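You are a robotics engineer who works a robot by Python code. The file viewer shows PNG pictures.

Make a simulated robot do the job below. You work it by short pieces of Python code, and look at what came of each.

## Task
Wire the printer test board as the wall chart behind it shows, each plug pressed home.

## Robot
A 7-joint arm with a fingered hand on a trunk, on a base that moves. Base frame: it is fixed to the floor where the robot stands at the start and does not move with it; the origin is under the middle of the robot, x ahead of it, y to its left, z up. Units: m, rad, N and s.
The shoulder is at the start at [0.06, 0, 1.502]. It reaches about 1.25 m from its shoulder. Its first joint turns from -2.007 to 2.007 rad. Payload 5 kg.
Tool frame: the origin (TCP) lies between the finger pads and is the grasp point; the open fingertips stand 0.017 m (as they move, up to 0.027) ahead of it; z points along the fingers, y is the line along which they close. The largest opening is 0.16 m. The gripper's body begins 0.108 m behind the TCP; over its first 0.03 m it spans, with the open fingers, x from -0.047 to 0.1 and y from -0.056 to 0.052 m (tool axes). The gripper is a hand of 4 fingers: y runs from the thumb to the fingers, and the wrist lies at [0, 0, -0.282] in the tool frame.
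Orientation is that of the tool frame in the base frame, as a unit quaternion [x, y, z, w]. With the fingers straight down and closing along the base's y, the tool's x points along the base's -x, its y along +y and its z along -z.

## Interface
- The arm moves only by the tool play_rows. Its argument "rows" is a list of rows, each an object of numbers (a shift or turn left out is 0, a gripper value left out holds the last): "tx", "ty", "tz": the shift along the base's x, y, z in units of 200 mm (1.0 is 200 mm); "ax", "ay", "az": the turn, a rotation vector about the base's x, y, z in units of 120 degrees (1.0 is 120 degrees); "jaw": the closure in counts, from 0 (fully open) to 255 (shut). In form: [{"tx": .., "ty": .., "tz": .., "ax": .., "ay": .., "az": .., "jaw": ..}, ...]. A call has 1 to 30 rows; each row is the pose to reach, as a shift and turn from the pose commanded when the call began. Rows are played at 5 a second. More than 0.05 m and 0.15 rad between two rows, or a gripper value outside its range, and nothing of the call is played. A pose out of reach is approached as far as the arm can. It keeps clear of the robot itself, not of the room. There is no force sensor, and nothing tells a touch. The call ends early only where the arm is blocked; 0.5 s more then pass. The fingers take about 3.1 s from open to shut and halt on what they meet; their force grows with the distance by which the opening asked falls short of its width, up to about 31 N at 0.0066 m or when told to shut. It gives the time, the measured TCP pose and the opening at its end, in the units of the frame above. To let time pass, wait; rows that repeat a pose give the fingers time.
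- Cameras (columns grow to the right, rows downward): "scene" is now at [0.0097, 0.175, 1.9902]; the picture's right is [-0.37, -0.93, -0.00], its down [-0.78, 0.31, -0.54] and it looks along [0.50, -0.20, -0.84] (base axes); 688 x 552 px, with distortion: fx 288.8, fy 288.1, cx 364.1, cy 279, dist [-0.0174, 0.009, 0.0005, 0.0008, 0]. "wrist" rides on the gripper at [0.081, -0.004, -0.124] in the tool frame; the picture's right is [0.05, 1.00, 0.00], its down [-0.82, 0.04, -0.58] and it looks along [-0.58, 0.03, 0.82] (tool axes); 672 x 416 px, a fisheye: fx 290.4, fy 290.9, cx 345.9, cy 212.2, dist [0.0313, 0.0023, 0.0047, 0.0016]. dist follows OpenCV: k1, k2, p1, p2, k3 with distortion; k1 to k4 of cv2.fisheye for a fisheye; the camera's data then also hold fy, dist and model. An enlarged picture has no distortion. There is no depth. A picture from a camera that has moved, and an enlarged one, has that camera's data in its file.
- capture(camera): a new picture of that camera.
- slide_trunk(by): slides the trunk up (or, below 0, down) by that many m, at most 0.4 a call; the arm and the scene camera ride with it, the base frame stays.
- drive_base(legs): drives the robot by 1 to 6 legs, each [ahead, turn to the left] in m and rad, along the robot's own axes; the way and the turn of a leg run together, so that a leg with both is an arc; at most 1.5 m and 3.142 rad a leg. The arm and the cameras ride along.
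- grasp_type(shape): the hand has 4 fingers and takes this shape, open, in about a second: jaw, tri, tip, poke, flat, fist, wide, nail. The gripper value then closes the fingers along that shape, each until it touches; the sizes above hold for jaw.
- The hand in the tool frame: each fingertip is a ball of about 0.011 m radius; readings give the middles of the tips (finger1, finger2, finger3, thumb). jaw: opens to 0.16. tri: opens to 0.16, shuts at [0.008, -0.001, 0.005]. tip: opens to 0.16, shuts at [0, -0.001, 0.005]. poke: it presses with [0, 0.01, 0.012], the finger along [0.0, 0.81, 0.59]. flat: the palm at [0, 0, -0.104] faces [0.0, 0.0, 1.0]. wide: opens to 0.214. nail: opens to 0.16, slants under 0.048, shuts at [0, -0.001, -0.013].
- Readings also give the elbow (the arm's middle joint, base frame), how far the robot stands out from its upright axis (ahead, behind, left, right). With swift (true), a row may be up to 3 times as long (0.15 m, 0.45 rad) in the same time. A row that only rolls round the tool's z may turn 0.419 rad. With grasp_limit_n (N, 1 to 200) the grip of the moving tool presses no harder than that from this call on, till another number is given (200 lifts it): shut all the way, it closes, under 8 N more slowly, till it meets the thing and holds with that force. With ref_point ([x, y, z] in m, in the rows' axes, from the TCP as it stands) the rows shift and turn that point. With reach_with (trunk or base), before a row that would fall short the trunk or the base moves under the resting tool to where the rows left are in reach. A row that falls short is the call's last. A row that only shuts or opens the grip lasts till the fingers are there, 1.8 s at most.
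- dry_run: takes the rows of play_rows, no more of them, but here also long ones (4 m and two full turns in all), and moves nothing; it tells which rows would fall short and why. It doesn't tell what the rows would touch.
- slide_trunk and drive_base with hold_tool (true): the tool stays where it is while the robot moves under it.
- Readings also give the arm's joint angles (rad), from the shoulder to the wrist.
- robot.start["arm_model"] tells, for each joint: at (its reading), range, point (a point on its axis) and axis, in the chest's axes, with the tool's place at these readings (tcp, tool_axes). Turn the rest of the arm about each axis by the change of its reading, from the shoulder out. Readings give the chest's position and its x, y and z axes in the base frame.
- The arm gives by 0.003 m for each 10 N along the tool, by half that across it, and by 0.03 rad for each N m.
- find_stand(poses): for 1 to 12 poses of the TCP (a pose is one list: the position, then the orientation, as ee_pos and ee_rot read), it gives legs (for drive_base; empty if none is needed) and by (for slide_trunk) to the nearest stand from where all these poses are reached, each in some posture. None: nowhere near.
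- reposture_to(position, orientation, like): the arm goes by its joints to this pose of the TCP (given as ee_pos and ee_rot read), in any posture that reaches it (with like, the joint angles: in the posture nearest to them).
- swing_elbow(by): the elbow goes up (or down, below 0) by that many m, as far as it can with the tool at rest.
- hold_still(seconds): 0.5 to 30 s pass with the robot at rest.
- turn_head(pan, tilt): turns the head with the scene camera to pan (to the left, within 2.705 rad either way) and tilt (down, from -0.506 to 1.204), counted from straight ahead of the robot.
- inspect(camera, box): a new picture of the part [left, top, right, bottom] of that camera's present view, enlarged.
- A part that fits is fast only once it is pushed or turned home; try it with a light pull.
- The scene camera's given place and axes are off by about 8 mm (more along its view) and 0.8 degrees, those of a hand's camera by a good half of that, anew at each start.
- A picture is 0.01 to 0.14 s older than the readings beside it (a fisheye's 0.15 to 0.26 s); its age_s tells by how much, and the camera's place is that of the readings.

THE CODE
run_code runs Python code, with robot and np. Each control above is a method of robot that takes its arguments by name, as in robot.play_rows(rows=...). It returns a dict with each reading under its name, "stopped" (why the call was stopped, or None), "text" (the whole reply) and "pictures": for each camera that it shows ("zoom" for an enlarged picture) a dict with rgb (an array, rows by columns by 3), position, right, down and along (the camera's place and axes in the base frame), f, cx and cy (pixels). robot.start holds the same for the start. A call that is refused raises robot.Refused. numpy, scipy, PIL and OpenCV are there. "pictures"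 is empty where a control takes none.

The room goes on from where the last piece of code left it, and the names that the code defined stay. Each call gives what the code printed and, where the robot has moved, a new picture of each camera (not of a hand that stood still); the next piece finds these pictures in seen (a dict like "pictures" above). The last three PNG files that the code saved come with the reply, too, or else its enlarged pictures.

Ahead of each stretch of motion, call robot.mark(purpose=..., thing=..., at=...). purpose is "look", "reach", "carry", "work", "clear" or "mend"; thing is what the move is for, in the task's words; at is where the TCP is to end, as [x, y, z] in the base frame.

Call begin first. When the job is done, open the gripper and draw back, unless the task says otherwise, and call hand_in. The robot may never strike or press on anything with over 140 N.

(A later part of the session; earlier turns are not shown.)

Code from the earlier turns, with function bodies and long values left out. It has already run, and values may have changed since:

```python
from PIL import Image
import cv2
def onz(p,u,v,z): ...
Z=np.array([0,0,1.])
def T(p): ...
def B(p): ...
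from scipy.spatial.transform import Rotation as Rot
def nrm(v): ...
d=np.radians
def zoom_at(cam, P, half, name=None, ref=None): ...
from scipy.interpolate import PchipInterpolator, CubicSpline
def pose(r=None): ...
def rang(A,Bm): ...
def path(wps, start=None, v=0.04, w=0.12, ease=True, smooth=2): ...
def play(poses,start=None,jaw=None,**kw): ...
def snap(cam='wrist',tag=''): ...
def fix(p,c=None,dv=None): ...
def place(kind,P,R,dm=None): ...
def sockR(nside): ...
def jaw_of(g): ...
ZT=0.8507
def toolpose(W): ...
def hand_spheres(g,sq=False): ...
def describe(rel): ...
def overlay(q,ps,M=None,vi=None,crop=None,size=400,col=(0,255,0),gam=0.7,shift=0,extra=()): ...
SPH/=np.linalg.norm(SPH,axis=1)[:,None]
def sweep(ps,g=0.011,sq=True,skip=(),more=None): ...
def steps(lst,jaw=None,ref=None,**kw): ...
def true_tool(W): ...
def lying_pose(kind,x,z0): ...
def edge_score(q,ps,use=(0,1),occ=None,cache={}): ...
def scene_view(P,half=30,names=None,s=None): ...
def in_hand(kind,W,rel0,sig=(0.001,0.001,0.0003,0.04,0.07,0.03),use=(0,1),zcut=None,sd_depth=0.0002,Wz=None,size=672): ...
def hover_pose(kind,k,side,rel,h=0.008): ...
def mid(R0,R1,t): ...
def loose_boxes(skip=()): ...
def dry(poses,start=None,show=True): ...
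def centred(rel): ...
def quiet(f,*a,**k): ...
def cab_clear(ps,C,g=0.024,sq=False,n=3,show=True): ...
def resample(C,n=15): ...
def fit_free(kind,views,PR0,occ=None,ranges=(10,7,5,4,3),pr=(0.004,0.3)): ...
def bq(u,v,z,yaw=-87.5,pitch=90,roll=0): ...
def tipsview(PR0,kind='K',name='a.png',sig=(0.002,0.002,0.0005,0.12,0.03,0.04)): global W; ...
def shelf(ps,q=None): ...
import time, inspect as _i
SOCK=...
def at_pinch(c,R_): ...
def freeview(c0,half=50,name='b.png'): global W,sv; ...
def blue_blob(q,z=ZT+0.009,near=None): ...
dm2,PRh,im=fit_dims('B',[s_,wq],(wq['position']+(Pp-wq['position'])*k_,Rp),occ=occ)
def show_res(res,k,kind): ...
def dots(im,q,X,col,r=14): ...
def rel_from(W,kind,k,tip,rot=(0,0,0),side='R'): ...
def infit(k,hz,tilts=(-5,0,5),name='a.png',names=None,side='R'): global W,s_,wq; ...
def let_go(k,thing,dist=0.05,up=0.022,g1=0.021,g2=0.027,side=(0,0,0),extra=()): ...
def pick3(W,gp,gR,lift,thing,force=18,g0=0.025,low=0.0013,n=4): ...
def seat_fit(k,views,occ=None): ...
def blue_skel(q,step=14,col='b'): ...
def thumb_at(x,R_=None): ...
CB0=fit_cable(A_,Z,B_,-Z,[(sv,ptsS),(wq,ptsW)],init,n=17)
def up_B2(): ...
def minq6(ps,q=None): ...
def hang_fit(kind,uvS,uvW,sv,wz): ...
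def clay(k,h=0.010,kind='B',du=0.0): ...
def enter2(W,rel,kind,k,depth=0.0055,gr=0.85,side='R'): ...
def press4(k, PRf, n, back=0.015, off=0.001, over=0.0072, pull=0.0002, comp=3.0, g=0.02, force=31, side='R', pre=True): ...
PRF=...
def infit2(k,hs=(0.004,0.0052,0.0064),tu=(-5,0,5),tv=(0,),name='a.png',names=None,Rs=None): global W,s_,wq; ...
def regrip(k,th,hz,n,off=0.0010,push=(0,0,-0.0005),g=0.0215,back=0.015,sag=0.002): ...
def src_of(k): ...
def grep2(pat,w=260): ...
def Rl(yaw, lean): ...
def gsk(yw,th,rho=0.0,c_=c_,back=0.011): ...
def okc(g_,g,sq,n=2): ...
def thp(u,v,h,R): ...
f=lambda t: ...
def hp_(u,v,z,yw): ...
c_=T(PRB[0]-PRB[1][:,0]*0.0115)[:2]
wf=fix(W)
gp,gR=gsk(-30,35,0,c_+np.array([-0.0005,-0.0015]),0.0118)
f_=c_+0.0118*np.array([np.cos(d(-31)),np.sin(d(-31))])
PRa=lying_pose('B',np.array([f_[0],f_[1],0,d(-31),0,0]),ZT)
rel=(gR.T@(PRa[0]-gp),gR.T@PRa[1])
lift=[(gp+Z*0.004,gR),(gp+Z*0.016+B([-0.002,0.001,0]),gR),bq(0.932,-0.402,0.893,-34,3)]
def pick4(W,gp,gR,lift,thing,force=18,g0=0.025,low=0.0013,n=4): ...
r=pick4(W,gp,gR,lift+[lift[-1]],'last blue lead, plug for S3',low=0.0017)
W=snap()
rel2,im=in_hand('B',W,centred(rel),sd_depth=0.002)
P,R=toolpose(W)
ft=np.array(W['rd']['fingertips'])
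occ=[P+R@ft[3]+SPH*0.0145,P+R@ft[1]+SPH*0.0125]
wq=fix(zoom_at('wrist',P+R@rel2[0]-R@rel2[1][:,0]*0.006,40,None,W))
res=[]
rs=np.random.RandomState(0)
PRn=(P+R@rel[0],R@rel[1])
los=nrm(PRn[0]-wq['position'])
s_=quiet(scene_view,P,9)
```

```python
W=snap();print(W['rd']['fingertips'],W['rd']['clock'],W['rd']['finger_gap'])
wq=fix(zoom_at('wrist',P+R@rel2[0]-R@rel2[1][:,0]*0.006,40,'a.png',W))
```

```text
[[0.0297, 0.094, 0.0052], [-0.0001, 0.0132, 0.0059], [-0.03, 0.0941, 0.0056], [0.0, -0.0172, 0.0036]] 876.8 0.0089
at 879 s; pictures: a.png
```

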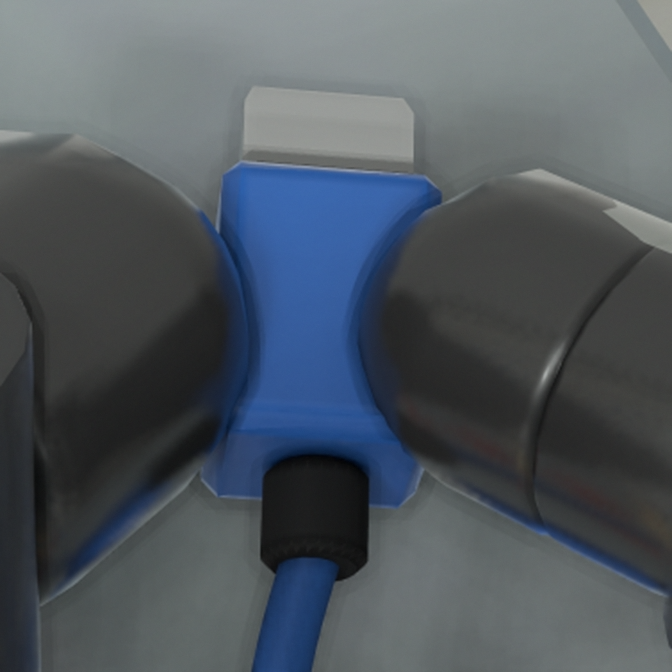

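```python
cc=np.array([0.925,-0.411]);gp,gR=gsk(-30,34,0,cc,0.012);print(okc((gp,gR),0.02,False,2),okc((gp,gR),0.012,True,2))
st=pose();lo=gp-Z*0.0033
rows=[((st[0]+gp)/2*np.array([1,1,0])+Z*(st[0][2]-0.009),mid(st[1],gR,0.6)),(gp+Z*0.011,gR),(gp+Z*0.003,gR),(gp,gR),(gp-Z*0.001,gR),(gp-Z*0.0025,gR),(lo,gR)]
jw=[255]*4+[jaw_of(0.017)]*3
rows+=[(lo,gR)]*4;jw+=[255]*4
f_=cc+0.012*np.array([np.cos(d(-31)),np.sin(d(-31))]);PRa=lying_pose('B',np.array([f_[0],f_[1],0,d(-31),0,0]),ZT);rel=(gR.T@(PRa[0]-gp),gR.T@PRa[1])
lift=[(gp+Z*0.003,gR),(gp+Z*0.016+B([-0.001,0.002,0]),gR),bq(0.932,-0.405,0.891,-34,3)];rows+=lift+[lift[-1]];jw+=[255]*4
if dry(rows,st):
    robot.mark(purpose='mend',thing='blue plug for S3: grip it lower',at=list(gp))
    r=play(rows,st,jw,grasp_limit_n=18);print(r['fingertips'])
    W=snap();rel2,im=in_hand('B',W,centred(rel),sd_depth=0.002);Image.fromarray(im).save('a.png')
```

```text
[(5.2, 'f3pip', 'table'), (34.4, 'thpip', 'R2F')] [(5.0, 'f3m', 'table'), (35.8, 'thpip', 'R2F')]
t 883.0 stop None uvz [ 0.9171 -0.3976  0.9032] gap 0.0111 q [1.26, 1.573, 1.192, 1.792, 0.463, -1.012, 0.056] elbow [ 0.34 -0.46  1.24] chest z 1.2589
 err mm [-1.2 -0.5  3.2] rot [ 0.0001  0.0046 -0.0092]
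[[0.0301, 0.0947, 0.0036], [0.0002, 0.0119, 0.0057], [-0.0293, 0.095, 0.0031], [0.0002, -0.0183, 0.003]]
search 0.58 (next 0.58) [  0.3   1.3   0.3  29.5  21.4 -27.7]
d [-0.54 -0.04  1.02 -1.29 -4.19 -4.89] depth 1.15 rms 0.42 n 152
 theta 33.0 rho 1.6 skew -2.9  pinch in plug mm [-13.1   0.3   6.4] tip in tool [ 7.86 -0.01 28.95]
at 883 s; pictures: scene, wrist, a.png
```

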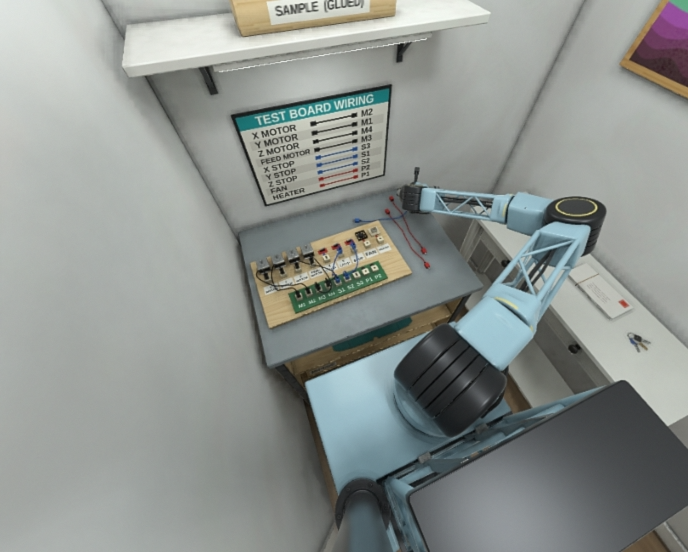

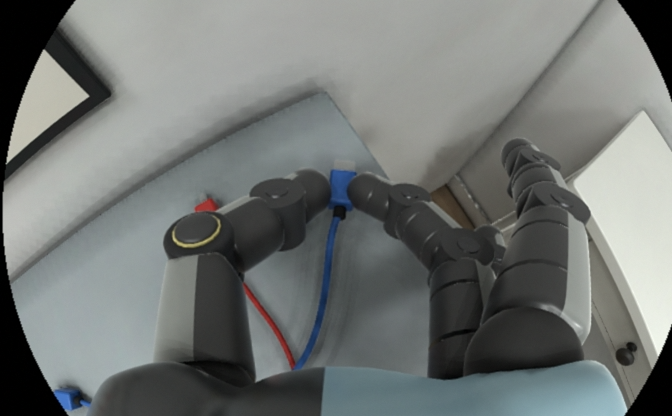

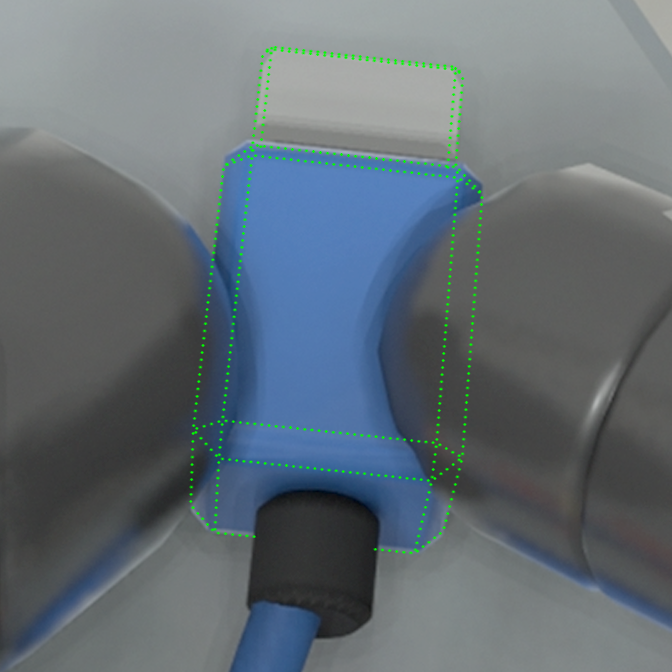

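```python
cc=np.array([0.925,-0.410]);gp,gR=gsk(-24,34,0,cc,0.012);print(okc((gp,gR),0.02,False,2),okc((gp,gR),0.012,True,2))
st=pose();lo=gp-Z*0.0035
rows=[((st[0]+gp)/2*np.array([1,1,0])+Z*(st[0][2]-0.010),mid(st[1],gR,0.6)),(gp+Z*0.011,gR),(gp+Z*0.003,gR),(gp,gR),(gp-Z*0.001,gR),(gp-Z*0.0028,gR),(lo,gR)]
jw=[255]*4+[jaw_of(0.0175)]*3
if dry(rows,st):
    robot.mark(purpose='mend',thing='blue plug for S3: grip it lower',at=list(gp))
    r=play(rows,st,jw,grasp_limit_n=18);print(r['fingertips'],'over gp',(pose()[0]-gp)[2]*1000)
    f_=cc+0.013*np.array([np.cos(d(-32)),np.sin(d(-32))]);PRf=tipsview(lying_pose('B',np.array([f_[0],f_[1],0,d(-34),0,0]),ZT),'B')
```

```text
[(5.7, 'f3pip', 'table'), (39.9, 'thm', 'R2F')] [(6.3, 'f3pip', 'table'), (41.8, 'body', 'table')]
t 884.9 stop None uvz [ 0.9224 -0.4111  0.8657] gap 0.0173 q [1.318, 1.63, 1.14, 1.747, 0.288, -0.789, 0.024] elbow [ 0.31 -0.47  1.21] chest z 1.2598
 err mm [ 1.6 -1.9  3.3] rot [ 0.0034 -0.0072  0.0057]
[[0.0305, 0.0973, 0.0047], [-0.0004, 0.0167, 0.006], [-0.0297, 0.0962, 0.0039], [0.0003, -0.0197, 0.0014]] over gp -0.24861019457711464
search 0.48 (next 0.46) [  0.2   1.4   0.2  15.7   9.9 140.9]
677 front [ 0.9365 -0.4167  0.857 ] ypr [-25.7   2.2   0.9] thumb,f2 in plug [[-16.2, 19.8, 7.5], [-11.4, -16.5, 4.8]]
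673 front [ 0.9365 -0.4167  0.8569] ypr [-25.7   2.2   0.9] thumb,f2 in plug [[-16.3, 19.7, 7.5], [-11.5, -16.5, 4.8]]
671 front [ 0.9365 -0.4167  0.8569] ypr [-25.6   2.4   0.9] thumb,f2 in plug [[-16.3, 19.8, 7.4], [-11.5, -16.5, 4.8]]
at 885 s; pictures: scene, wrist, a.png
```

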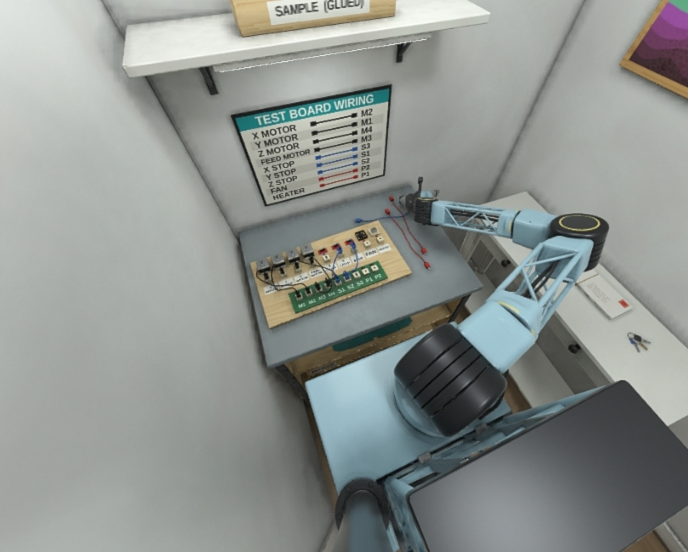

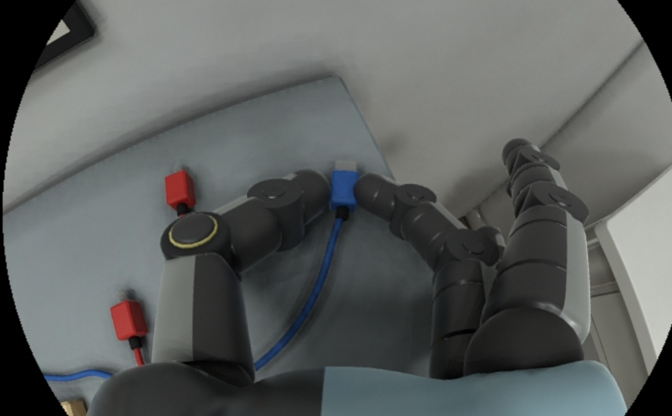

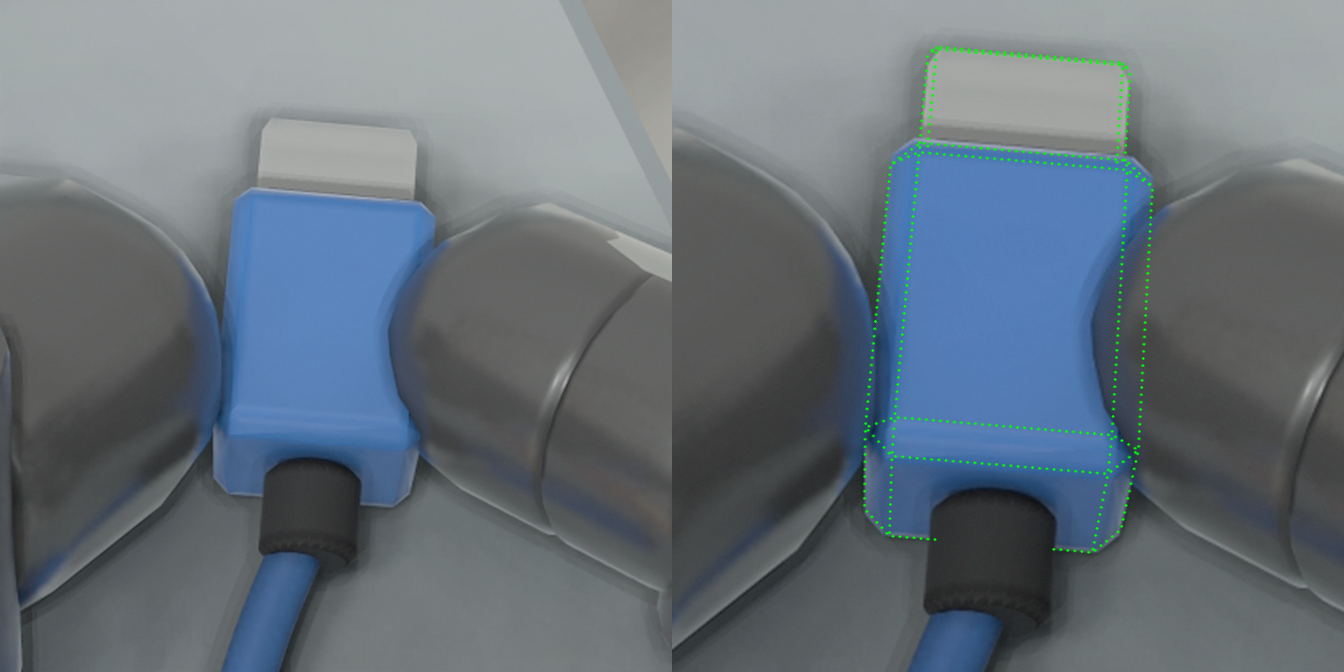

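```python
P,R=pose();ax=np.array([np.cos(d(-25)),np.sin(d(-25)),0]);rr=ax*d(1.4)   # about the plug's axis: finger side (right) goes down
print('y after',T(Rot.from_rotvec(B(rr)).as_matrix()@R[:,1]),'before',T(R[:,1]))
fw=ax*0.0016;ref=R@np.array([0,-0.018,0.003])
L=[(*(fw*0.6+[0,0,0.0005]),*(rr*0.6),jaw_of(0.0175)),(*(fw+[0,0,0.0008]),*rr,255)]+[(*(fw+[0,0,0.0008]),*rr,255)]*3+[(*(fw+[0,0,0.006]),*rr,255),(*(fw+[-0.001,0.003,0.02]),*rr,255),(*(fw+[-0.003,0.008,0.034]),*rr,255),(*(fw+[-0.003,0.008,0.034]),*rr,255)]
r=steps(L,ref=ref,grasp_limit_n=18);print(r['fingertips'])
rel=(R.T@(PRf[0]-P),R.T@PRf[1]);W=snap();rel2,im=in_hand('B',W,centred(rel),sd_depth=0.002);Image.fromarray(im).save('a.png')
```

```text
y after [-0.4013 -0.9154 -0.0304] before [-0.4015 -0.9158 -0.006 ]
t 887.1 stop None uvz [ 0.92   -0.4021  0.8934] gap 0.0113 q [1.328, 1.59, 1.168, 1.791, 0.347, -0.801, 0.014] elbow [ 0.31 -0.47  1.23] chest z 1.2559
[[0.03, 0.0961, 0.0036], [0.0008, 0.0133, 0.0063], [-0.0298, 0.0983, 0.0042], [0.0, -0.0183, 0.0028]]
search 0.56 (next -) [  1.7   2.    0.3   1.7  -7.3 -40.8]
d [-0.3  -0.04  0.6  -4.44 -0.98 -3.7 ] depth 0.67 rms 0.45 n 166
 theta 32.0 rho 0.4 skew -4.6  pinch in plug mm [-13.3   0.8   5.6] tip in tool [ 8.17  1.42 28.75]
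at 887 s; pictures: scene, wrist, a.png
```

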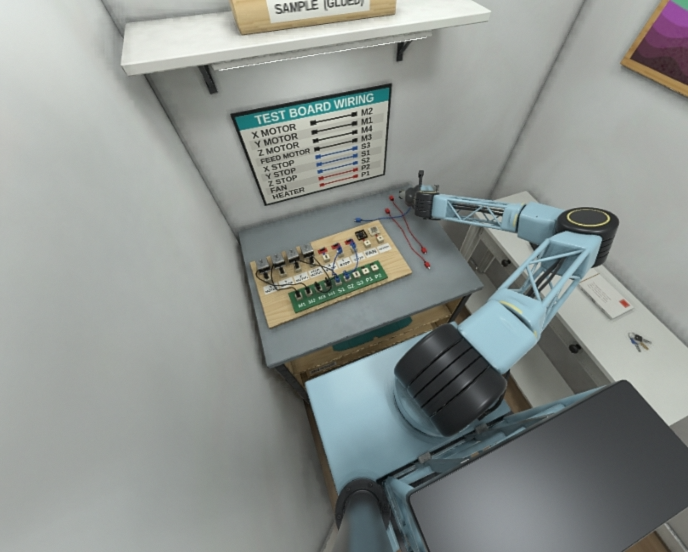

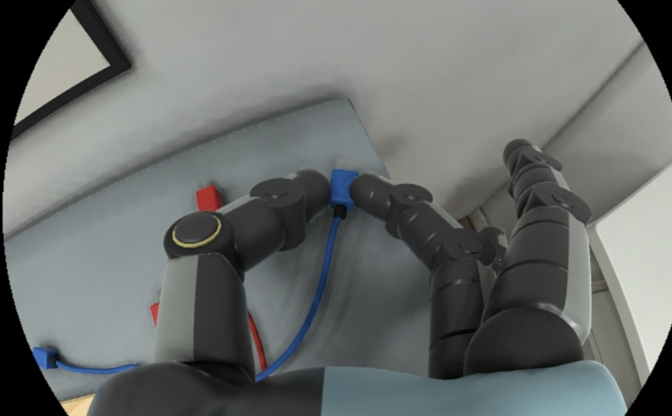

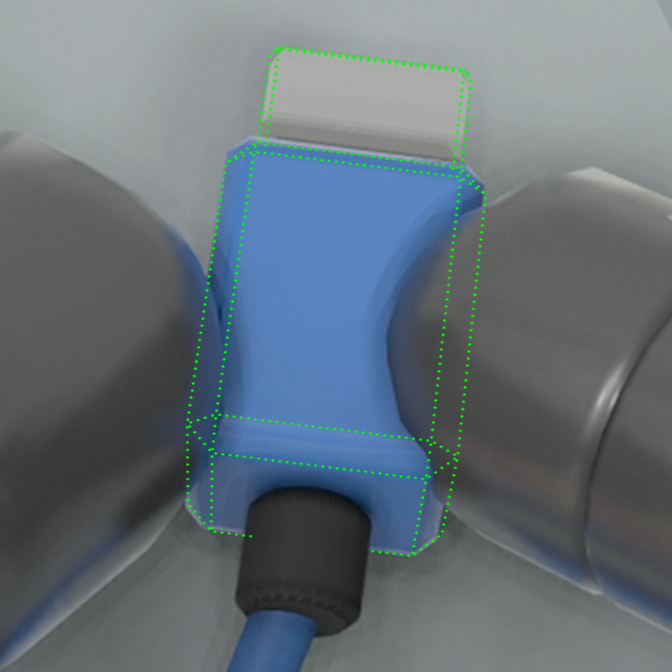

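```python
rel=rel2;dvk=SOCK['S3'][1]-SOCK['S1'][1];print(dvk)
s=snap('scene');sv=quiet(scene_view,B([0.91,-0.2,ZT]),45,None,s);print(blue_blob(sv))
w=[bq(0.928,-0.372,0.95,-42,8),bq(0.92,-0.295,1.06,-52,12),bq(0.905,-0.235,1.15,-58,18),bq(0.865,-0.24,1.195,-61,28),bq(0.775,-0.285,1.205,-63,44),bq(0.66,-0.305,1.195,-66,54),bq(0.565,-0.27,1.172,-70,57),bq(0.517,-0.195,1.152,-73,56),bq(0.503,-0.044+dvk,1.135,-75,55)]
ps=path(w,v=0.036);Q=minq6(ps);print(len(ps),Q[:,5].max());print(np.round(Q[::3],2));shelf(ps);print(dry(ps))
nm,c,rad=hand_spheres(0.012,True);cab_clear(ps,CB0,0.012,True,1);sweep(ps,0.012,True,more=loose_boxes())
```

```text
-0.07195671538283845
[[0.898, -0.132, 0.86], [0.772, -0.065, 0.86], [0.771, -0.007, 0.86]]
27 -0.8720884378601282
[[ 1.31  1.56  1.18  1.81  0.4  -0.87  0.03  0.  ]
 [ 1.18  1.44  1.31  1.87  0.72 -1.23  0.1   0.  ]
 [ 1.09  1.35  1.43  1.88  0.94 -1.44  0.17  0.  ]
 [ 1.02  1.27  1.57  1.83  1.18 -1.6   0.19  0.  ]
 [ 1.17  1.27  1.77  1.8   1.5  -1.69  0.08  0.  ]
 [ 1.37  1.34  1.88  1.87  1.71 -1.74  0.04  0.  ]
 [ 1.55  1.4   1.95  2.01  1.84 -1.77  0.08  0.  ]
 [ 1.66  1.42  1.99  2.26  1.92 -1.73  0.29  0.  ]
 [ 1.59  1.36  2.    2.45  1.96 -1.64  0.6   0.  ]]
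  shelf (with 5 cm for brackets) -0.032  left wall 0.392
True
  cable [(np.float64(225.7), 26, 'thtip', [0.656, 0.031, 1.009])]
  min clearance [((25.6, 'f3dip', 'table'), 0), ((47.6, 'f3tip', 'table'), 1), ((78.2, 'f3tip', 'table'), 2)]
at 887 s; pictures: scene, wrist, 3465_zoom.png, 3466_zoom.png, 3467_zoom.png
```

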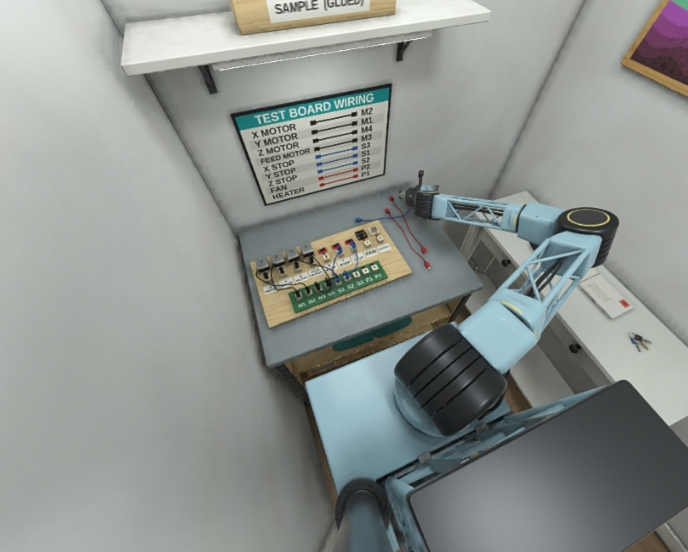

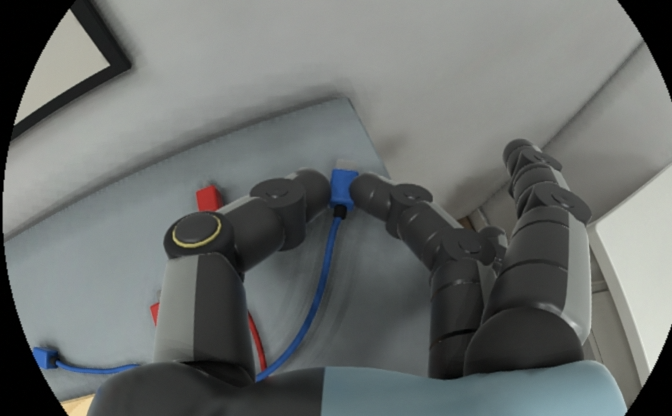

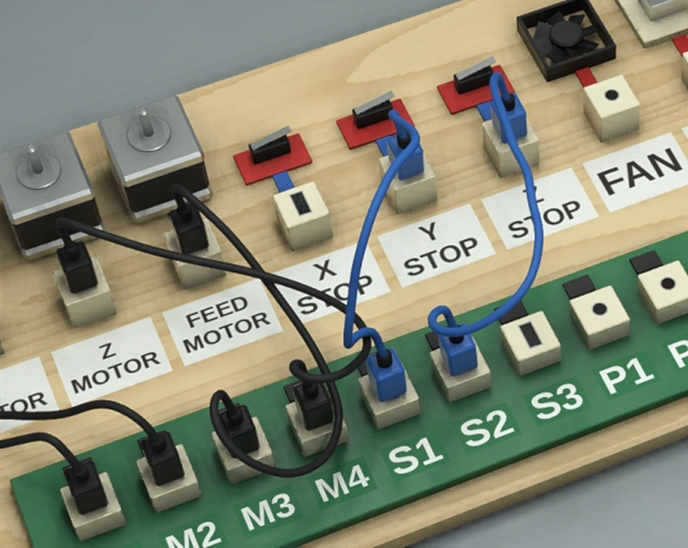

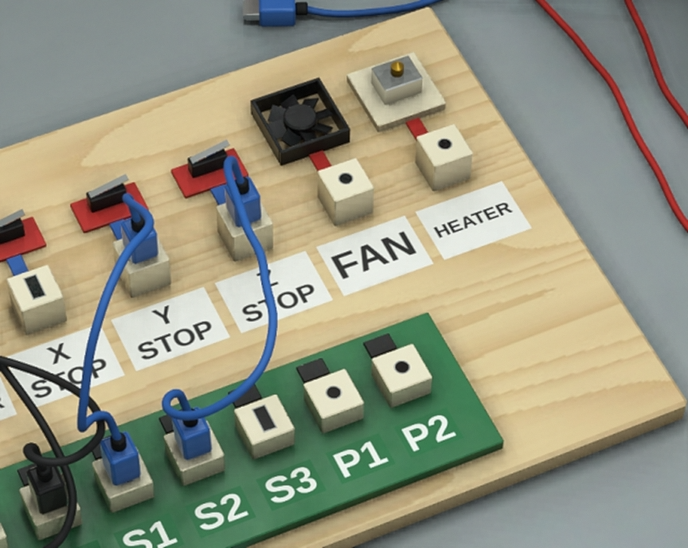

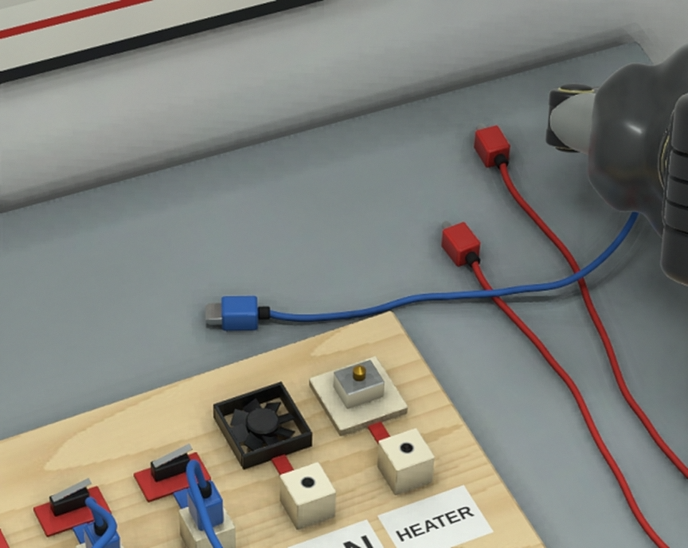

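```python
w=[bq(0.935,-0.372,0.95,-42,4),bq(0.94,-0.305,1.055,-52,0),bq(0.945,-0.258,1.145,-58,-3),bq(0.93,-0.265,1.198,-60,0),bq(0.85,-0.305,1.21,-62,10),bq(0.755,-0.325,1.205,-64,29),bq(0.655,-0.315,1.192,-67,48),bq(0.565,-0.27,1.172,-70,56),bq(0.517,-0.195,1.152,-73,56),bq(0.503,-0.044+dvk,1.135,-75,55)]
ps=path(w,v=0.034);Q=minq6(ps);print(len(ps),Q[:,5].max(),Q[:,5].min(),np.round(Q[-1],2));shelf(ps);sweep(ps,0.012,True,more=loose_boxes());print(dry(ps))
```

```text
30 -0.8739578587189643 -1.8758040045679913 [ 1.48  1.44  2.03  2.49  1.94 -1.73  0.76  0.  ]
  shelf (with 5 cm for brackets) 0.011  left wall 0.355
  min clearance [((24.6, 'f3dip', 'table'), 0), ((44.4, 'f3tip', 'table'), 1), ((62.5, 'thpip', 'backwall'), 9)]
True
at 887 s; pictures: scene, wrist
```

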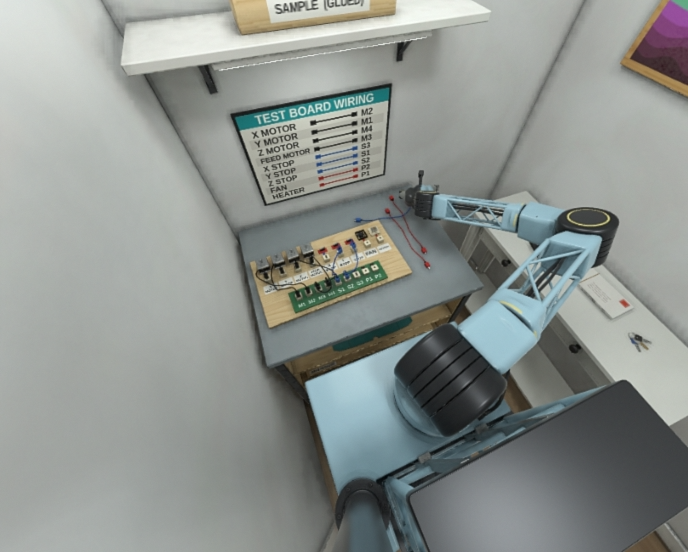

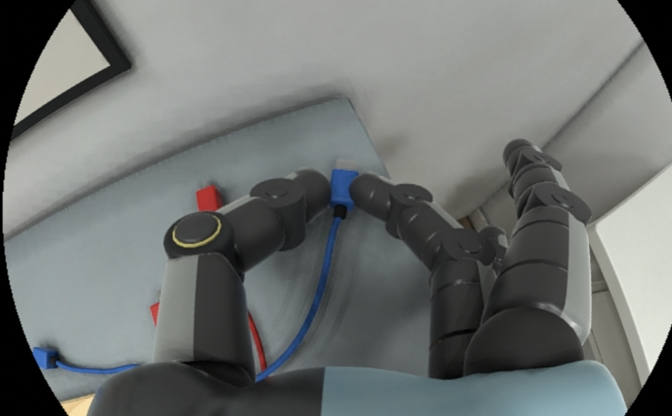

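```python
robot.mark(purpose='carry',thing='blue lead to S3, laying its free plug on the front strip',at=list(hover_pose('B','S3','R',rel,0.0)[0]))
r=play(ps,None,255);print(r['fingertips'])
freeview([0.51,-0.06,0.95],50);wz=fix(zoom_at('wrist',B([0.48,-0.04,0.89]),50,'a.png',W),None,W['dv'])
```

```text
t 893.5 stop None uvz [ 0.5018 -0.112   1.1565] gap 0.0106 q [1.566, 1.239, 1.957, 2.494, 1.991, -1.511, 0.67] elbow [ 0.2  -0.47  1.44] chest z 1.2593
 err mm [0.4 1.1 2.5] rot [ 0.0017 -0.0007  0.0072]
[[0.0302, 0.0948, 0.006], [0.0008, 0.0133, 0.0063], [-0.0303, 0.093, 0.0048], [0.0, -0.0168, 0.0031]]
cam  dv [0. 0. 0. 0. 0. 0.] sd [1. 1. 1.]
at 895 s; pictures: scene, wrist, b.png, a.png
```

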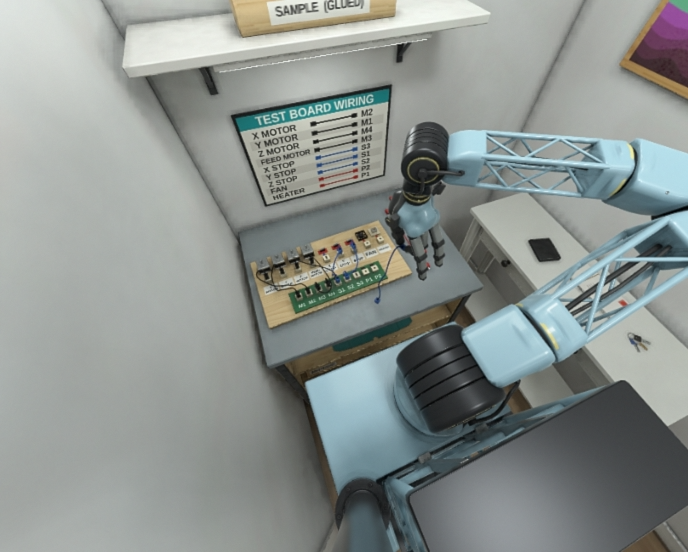

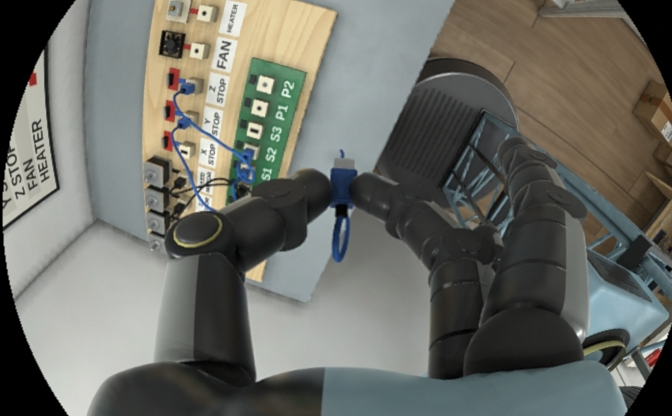

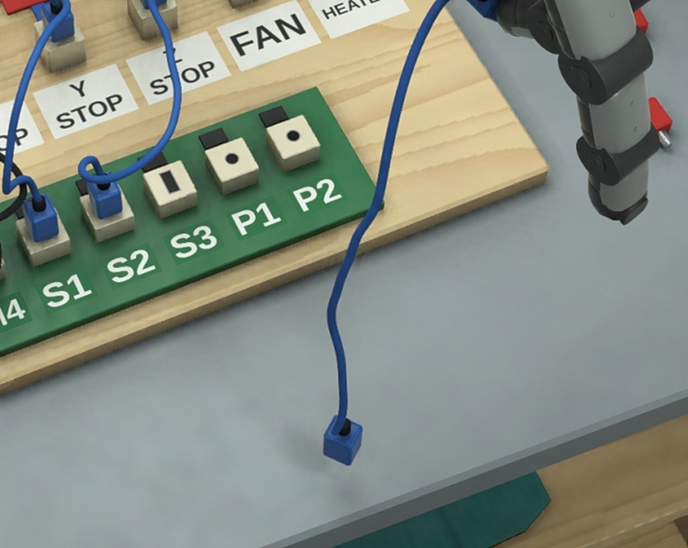

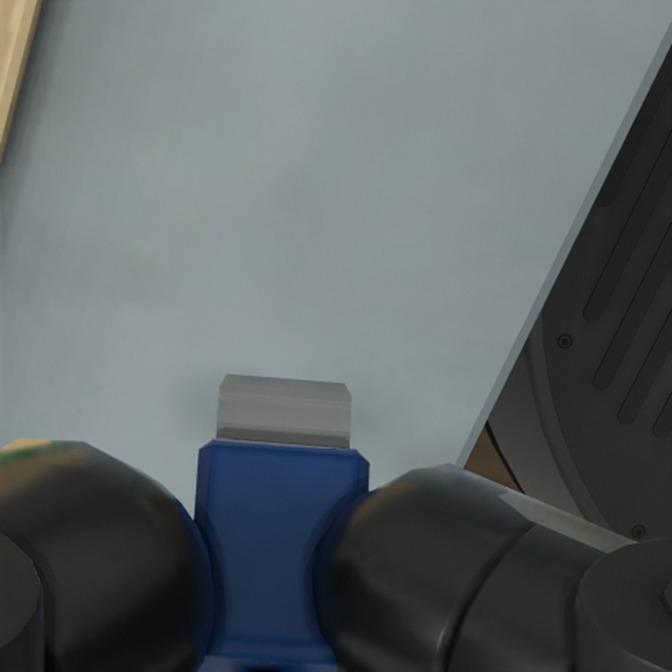

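```python
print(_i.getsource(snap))
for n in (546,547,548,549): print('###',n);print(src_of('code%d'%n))
c=robot.capture(camera='wrist');print({k:v for k,v in c.items() if k in('clock','fingertips','finger_gap')})
W=snap();rel2,im=in_hand('B',W,centred(rel),sd_depth=0.002);Image.fromarray(im).save('a.png')
sv=quiet(scene_view,B([0.48,-0.06,0.90]),20);Image.fromarray(sv['rgb']).save('b.png')
```

```text
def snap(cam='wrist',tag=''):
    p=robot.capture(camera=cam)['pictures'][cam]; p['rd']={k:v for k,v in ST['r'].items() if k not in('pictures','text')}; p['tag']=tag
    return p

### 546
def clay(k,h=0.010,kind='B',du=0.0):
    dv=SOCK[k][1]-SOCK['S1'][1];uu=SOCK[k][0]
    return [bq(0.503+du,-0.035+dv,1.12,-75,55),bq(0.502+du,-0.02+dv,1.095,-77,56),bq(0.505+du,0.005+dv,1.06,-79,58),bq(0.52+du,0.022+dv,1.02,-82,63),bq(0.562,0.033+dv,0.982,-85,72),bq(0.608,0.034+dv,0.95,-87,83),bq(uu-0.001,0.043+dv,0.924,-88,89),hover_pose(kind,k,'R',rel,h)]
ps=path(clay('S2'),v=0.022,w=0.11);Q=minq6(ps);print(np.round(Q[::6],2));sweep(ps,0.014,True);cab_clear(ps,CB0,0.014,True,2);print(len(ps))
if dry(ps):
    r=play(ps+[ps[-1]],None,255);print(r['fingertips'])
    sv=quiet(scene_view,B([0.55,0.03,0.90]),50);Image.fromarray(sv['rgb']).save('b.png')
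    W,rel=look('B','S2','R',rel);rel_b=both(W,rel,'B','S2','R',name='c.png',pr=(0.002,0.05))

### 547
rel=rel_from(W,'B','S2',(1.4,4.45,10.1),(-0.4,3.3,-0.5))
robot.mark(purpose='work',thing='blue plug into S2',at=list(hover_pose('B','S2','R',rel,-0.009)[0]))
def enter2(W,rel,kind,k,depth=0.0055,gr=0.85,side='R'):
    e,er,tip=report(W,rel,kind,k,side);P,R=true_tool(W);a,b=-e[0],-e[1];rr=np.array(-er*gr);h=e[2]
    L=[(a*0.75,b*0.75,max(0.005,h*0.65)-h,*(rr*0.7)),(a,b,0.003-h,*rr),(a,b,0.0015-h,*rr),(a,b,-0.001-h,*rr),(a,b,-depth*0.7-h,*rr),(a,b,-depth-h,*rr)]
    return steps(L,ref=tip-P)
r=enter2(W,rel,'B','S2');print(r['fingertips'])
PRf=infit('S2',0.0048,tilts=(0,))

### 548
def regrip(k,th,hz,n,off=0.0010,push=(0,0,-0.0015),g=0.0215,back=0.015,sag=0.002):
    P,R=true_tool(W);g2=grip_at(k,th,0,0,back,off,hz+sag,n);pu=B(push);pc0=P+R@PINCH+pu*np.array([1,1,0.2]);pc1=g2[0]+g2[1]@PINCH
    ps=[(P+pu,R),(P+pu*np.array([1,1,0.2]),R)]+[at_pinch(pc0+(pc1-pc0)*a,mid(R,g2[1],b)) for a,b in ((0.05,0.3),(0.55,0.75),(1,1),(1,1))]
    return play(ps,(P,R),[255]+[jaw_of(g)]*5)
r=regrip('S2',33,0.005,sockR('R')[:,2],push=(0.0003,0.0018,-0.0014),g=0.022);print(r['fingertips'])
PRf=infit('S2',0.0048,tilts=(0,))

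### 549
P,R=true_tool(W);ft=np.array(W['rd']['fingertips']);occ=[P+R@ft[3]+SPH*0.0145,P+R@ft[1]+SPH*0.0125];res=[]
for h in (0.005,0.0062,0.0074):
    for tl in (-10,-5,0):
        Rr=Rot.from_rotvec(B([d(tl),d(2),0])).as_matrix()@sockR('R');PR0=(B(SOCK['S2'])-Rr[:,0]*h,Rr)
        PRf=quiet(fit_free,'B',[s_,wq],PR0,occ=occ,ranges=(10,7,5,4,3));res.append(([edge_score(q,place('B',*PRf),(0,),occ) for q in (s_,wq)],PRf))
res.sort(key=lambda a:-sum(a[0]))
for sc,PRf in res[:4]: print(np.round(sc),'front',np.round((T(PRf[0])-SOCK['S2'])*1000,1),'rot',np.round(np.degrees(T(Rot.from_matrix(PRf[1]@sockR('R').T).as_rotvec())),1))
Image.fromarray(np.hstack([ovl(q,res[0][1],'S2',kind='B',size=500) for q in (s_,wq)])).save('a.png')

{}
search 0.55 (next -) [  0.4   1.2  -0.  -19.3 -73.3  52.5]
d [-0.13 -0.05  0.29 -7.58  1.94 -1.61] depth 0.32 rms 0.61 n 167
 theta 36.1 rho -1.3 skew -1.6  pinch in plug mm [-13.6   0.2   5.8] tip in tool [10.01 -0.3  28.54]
at 899 s; pictures: a.png, b.png
```

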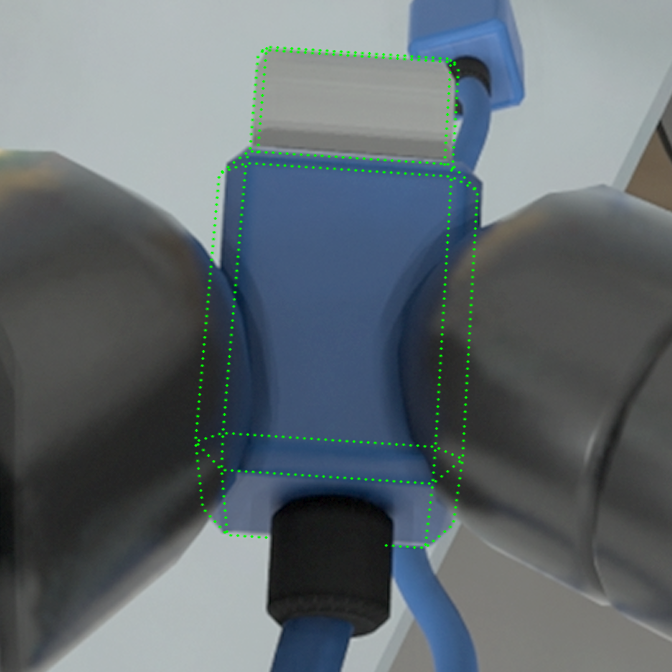

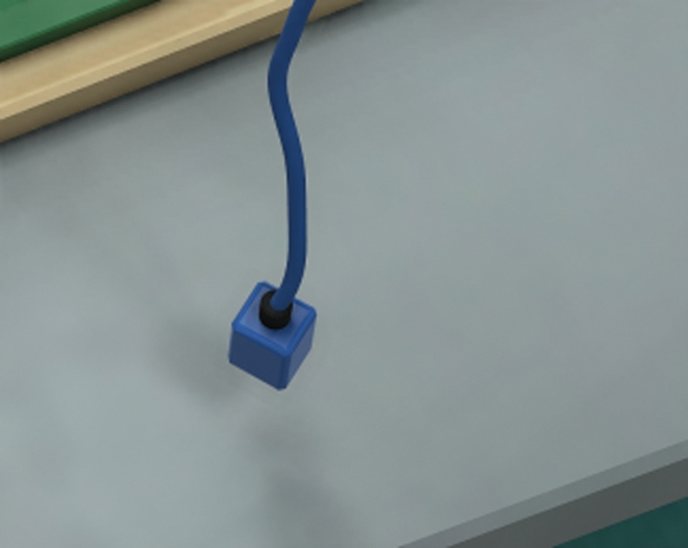

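```python
rel=rel2
print('last time',T(PRh[0]),np.round(T(PRh[1][:,0]),2),np.round(T(PRh[1][:,2]),2));PRh_old=PRh
print('landed',T(PRF[0]),[np.round(T(PRF[1][:,i]),2) for i in range(3)])
W=snap();W['dv']=np.zeros(6);sv=quiet(scene_view,B([0.48,-0.06,0.90]),20);wz=fix(zoom_at('wrist',B([0.48,-0.06,0.89]),50,None,W))
Image.fromarray(np.hstack([cv2.resize(sv['rgb'],(688,548)),cv2.resize(wz['rgb'],(548,548))])).save('b.png')
print(blue_skel(sv,30)[:1],sv['rgb'].shape,wz['rgb'].shape)
```

```text
last time [0.6281 0.0559 0.9055] [-0.01 -0.1  -0.99] [ 0.04 -0.99  0.1 ]
landed [0.4759 0.0115 0.8581] [array([-0.45, -0.89,  0.  ]), array([-0.  ,  0.01,  1.  ]), array([-0.89,  0.45, -0.01])]
[(272, 356, 26.2)] (548, 688, 3) (672, 672, 3)
at 899 s; pictures: b.png
```

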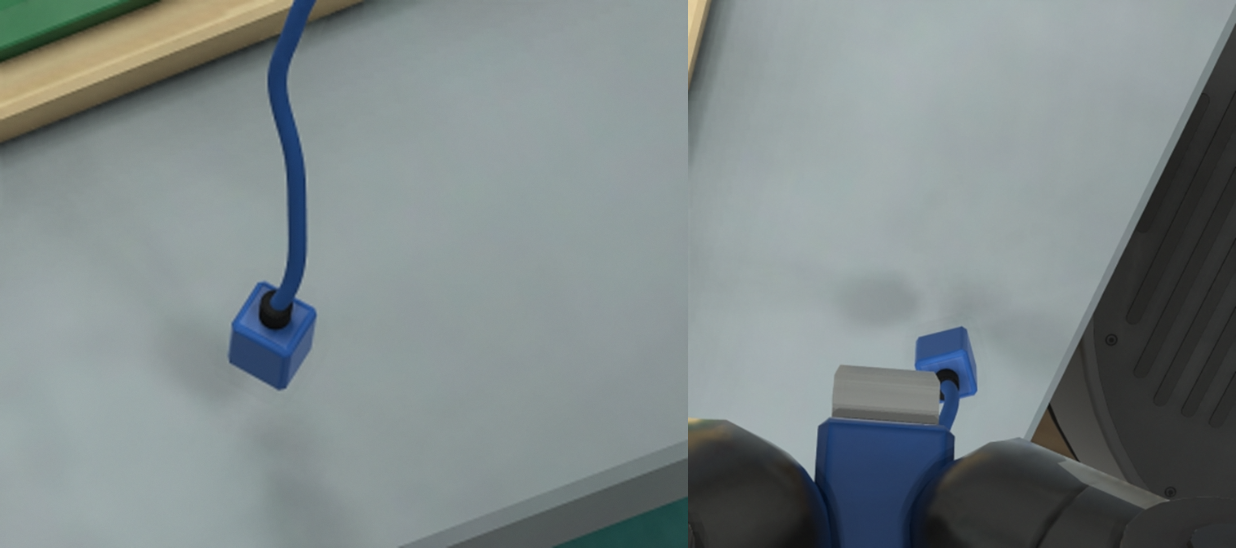

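```python
PRh=hang_fit('B',(272,338),(316,441),sv,wz)
P,R=true_tool(W);print('held plug',T(P+R@rel[0]),'axis',np.round(T(R@rel[1][:,0]),2),'z',np.round(T(R@rel[1][:,2]),2))
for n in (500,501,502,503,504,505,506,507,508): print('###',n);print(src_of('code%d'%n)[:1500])
```

```text
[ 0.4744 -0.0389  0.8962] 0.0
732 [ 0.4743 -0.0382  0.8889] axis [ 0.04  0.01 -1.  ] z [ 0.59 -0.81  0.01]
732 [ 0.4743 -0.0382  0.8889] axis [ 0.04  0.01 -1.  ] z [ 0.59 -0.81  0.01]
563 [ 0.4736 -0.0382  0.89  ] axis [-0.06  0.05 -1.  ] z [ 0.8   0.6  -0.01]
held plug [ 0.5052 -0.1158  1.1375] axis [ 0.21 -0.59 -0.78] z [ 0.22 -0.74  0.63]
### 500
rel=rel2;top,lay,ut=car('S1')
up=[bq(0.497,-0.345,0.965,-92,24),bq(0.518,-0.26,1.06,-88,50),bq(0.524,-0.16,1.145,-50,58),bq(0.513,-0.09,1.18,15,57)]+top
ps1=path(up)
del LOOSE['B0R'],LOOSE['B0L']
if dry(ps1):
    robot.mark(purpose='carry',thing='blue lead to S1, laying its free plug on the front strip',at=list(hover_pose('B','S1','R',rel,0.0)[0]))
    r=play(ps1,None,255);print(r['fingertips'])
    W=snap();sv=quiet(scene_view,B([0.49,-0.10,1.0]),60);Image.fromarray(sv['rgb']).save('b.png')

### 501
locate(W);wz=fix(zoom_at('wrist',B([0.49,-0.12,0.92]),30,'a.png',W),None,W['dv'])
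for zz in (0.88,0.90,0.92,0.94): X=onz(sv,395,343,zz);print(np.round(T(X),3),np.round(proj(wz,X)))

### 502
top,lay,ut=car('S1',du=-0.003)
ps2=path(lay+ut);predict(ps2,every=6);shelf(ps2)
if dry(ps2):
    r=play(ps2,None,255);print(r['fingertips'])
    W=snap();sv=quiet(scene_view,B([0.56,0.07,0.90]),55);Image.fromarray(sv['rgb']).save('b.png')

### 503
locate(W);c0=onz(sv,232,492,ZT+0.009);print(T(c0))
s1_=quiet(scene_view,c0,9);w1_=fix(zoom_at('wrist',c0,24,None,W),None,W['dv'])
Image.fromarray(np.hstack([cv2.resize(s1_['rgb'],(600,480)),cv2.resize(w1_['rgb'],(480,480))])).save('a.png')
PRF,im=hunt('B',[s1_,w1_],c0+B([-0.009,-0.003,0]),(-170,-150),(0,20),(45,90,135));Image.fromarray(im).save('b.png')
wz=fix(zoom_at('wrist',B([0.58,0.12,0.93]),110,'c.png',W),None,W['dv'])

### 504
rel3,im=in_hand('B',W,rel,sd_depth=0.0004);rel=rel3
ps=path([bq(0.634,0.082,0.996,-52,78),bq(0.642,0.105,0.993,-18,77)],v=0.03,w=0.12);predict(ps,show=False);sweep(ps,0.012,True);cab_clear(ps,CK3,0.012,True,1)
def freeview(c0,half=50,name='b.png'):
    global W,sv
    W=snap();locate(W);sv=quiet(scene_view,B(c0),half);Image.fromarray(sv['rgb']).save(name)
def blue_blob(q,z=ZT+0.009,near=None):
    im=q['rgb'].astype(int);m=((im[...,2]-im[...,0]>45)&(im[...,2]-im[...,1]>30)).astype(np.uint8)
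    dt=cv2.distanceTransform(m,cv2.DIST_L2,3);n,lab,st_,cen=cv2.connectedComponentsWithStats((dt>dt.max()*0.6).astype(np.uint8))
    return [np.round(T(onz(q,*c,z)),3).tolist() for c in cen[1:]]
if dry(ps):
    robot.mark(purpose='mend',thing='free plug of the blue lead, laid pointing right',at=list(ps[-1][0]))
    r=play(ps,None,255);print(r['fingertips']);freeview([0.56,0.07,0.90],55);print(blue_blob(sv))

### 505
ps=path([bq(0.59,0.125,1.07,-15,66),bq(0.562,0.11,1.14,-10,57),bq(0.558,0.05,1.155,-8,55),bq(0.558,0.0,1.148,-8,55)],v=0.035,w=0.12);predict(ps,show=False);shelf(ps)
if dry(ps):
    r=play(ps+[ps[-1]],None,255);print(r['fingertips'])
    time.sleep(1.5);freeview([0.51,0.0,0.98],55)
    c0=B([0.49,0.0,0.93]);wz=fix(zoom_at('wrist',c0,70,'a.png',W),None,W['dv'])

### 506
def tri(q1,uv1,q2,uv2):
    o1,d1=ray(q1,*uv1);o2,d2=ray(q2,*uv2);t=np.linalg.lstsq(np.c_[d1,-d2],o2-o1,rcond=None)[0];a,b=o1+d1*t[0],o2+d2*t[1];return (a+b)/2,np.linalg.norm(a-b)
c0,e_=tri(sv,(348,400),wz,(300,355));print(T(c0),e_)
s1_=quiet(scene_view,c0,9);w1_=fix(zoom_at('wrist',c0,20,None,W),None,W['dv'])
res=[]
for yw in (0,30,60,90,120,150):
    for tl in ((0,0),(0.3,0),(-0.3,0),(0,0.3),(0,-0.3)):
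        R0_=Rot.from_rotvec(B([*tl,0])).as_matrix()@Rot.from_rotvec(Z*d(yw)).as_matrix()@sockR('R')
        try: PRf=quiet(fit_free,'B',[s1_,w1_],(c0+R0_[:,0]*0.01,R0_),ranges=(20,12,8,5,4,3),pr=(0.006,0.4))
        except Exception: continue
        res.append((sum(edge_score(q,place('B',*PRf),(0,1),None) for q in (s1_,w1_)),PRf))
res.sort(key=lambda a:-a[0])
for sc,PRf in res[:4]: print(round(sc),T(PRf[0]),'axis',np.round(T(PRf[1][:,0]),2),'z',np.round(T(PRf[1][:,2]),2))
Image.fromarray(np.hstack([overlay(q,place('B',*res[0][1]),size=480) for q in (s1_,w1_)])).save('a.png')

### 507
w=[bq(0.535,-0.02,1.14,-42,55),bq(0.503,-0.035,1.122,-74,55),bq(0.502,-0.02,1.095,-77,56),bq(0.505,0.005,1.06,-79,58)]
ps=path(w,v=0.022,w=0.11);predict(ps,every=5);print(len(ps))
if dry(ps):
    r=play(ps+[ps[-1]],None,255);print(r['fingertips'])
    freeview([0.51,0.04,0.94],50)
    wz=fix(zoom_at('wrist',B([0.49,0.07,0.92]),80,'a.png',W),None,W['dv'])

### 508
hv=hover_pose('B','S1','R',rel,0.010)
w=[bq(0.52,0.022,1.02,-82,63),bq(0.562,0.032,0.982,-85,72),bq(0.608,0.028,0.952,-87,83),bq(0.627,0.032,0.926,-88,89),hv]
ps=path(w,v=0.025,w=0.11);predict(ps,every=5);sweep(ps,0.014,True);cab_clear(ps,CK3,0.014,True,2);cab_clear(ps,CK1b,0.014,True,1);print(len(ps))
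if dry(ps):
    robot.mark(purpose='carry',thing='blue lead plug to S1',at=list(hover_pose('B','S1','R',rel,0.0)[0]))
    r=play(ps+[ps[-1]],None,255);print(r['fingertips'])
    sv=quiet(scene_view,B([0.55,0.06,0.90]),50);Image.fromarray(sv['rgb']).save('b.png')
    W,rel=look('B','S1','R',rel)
at 899 s; pictures: a.png
```

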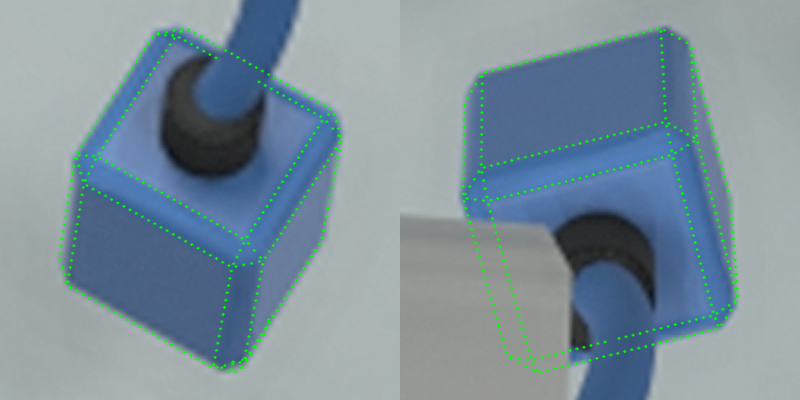

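```python
def transport(pts,t0,t1,z0):
    X=CubicSpline(np.linspace(0,1,len(pts)),np.array(pts),bc_type=((1,np.array(t0)*0.283),(1,np.array(t1)*0.283)))(np.linspace(0,1,200));D=np.diff(X,axis=0);D/=np.linalg.norm(D,axis=1)[:,None];z=np.array(z0,float)
    for a,b in zip(D[:-1],D[1:]):
        c=np.cross(a,b);z=Rot.from_rotvec(c).as_matrix()@z
    return z,D[-1]
A_=SOCK['S2']+[0,0,0.026];B_=T(PRF[0]-PRF[1][:,0]*0.026)
init=resample(np.array([A_,(0.627,0.024,0.94),(0.615,0.064,0.945),(0.59,0.099,0.925),(0.56,0.109,0.89),(0.53,0.089,0.86),B_]),9)
z,t=transport(init,[0,0,1],T(PRF[1][:,0]),T(sockR('R')[:,2]))
def roll_of(z,t): l=nrm(np.cross([0,0,1],t));return np.degrees(np.arctan2(-z@l,z[2]))
print('roll with no twist',roll_of(z,t),'with this lead',roll_of(Rot.from_rotvec(t*d(-20)).as_matrix()@z,t))
```

```text
roll with no twist 61.552914582095205 with this lead 41.549826926838755
at 899 s; pictures: none, as the robot has not moved
```

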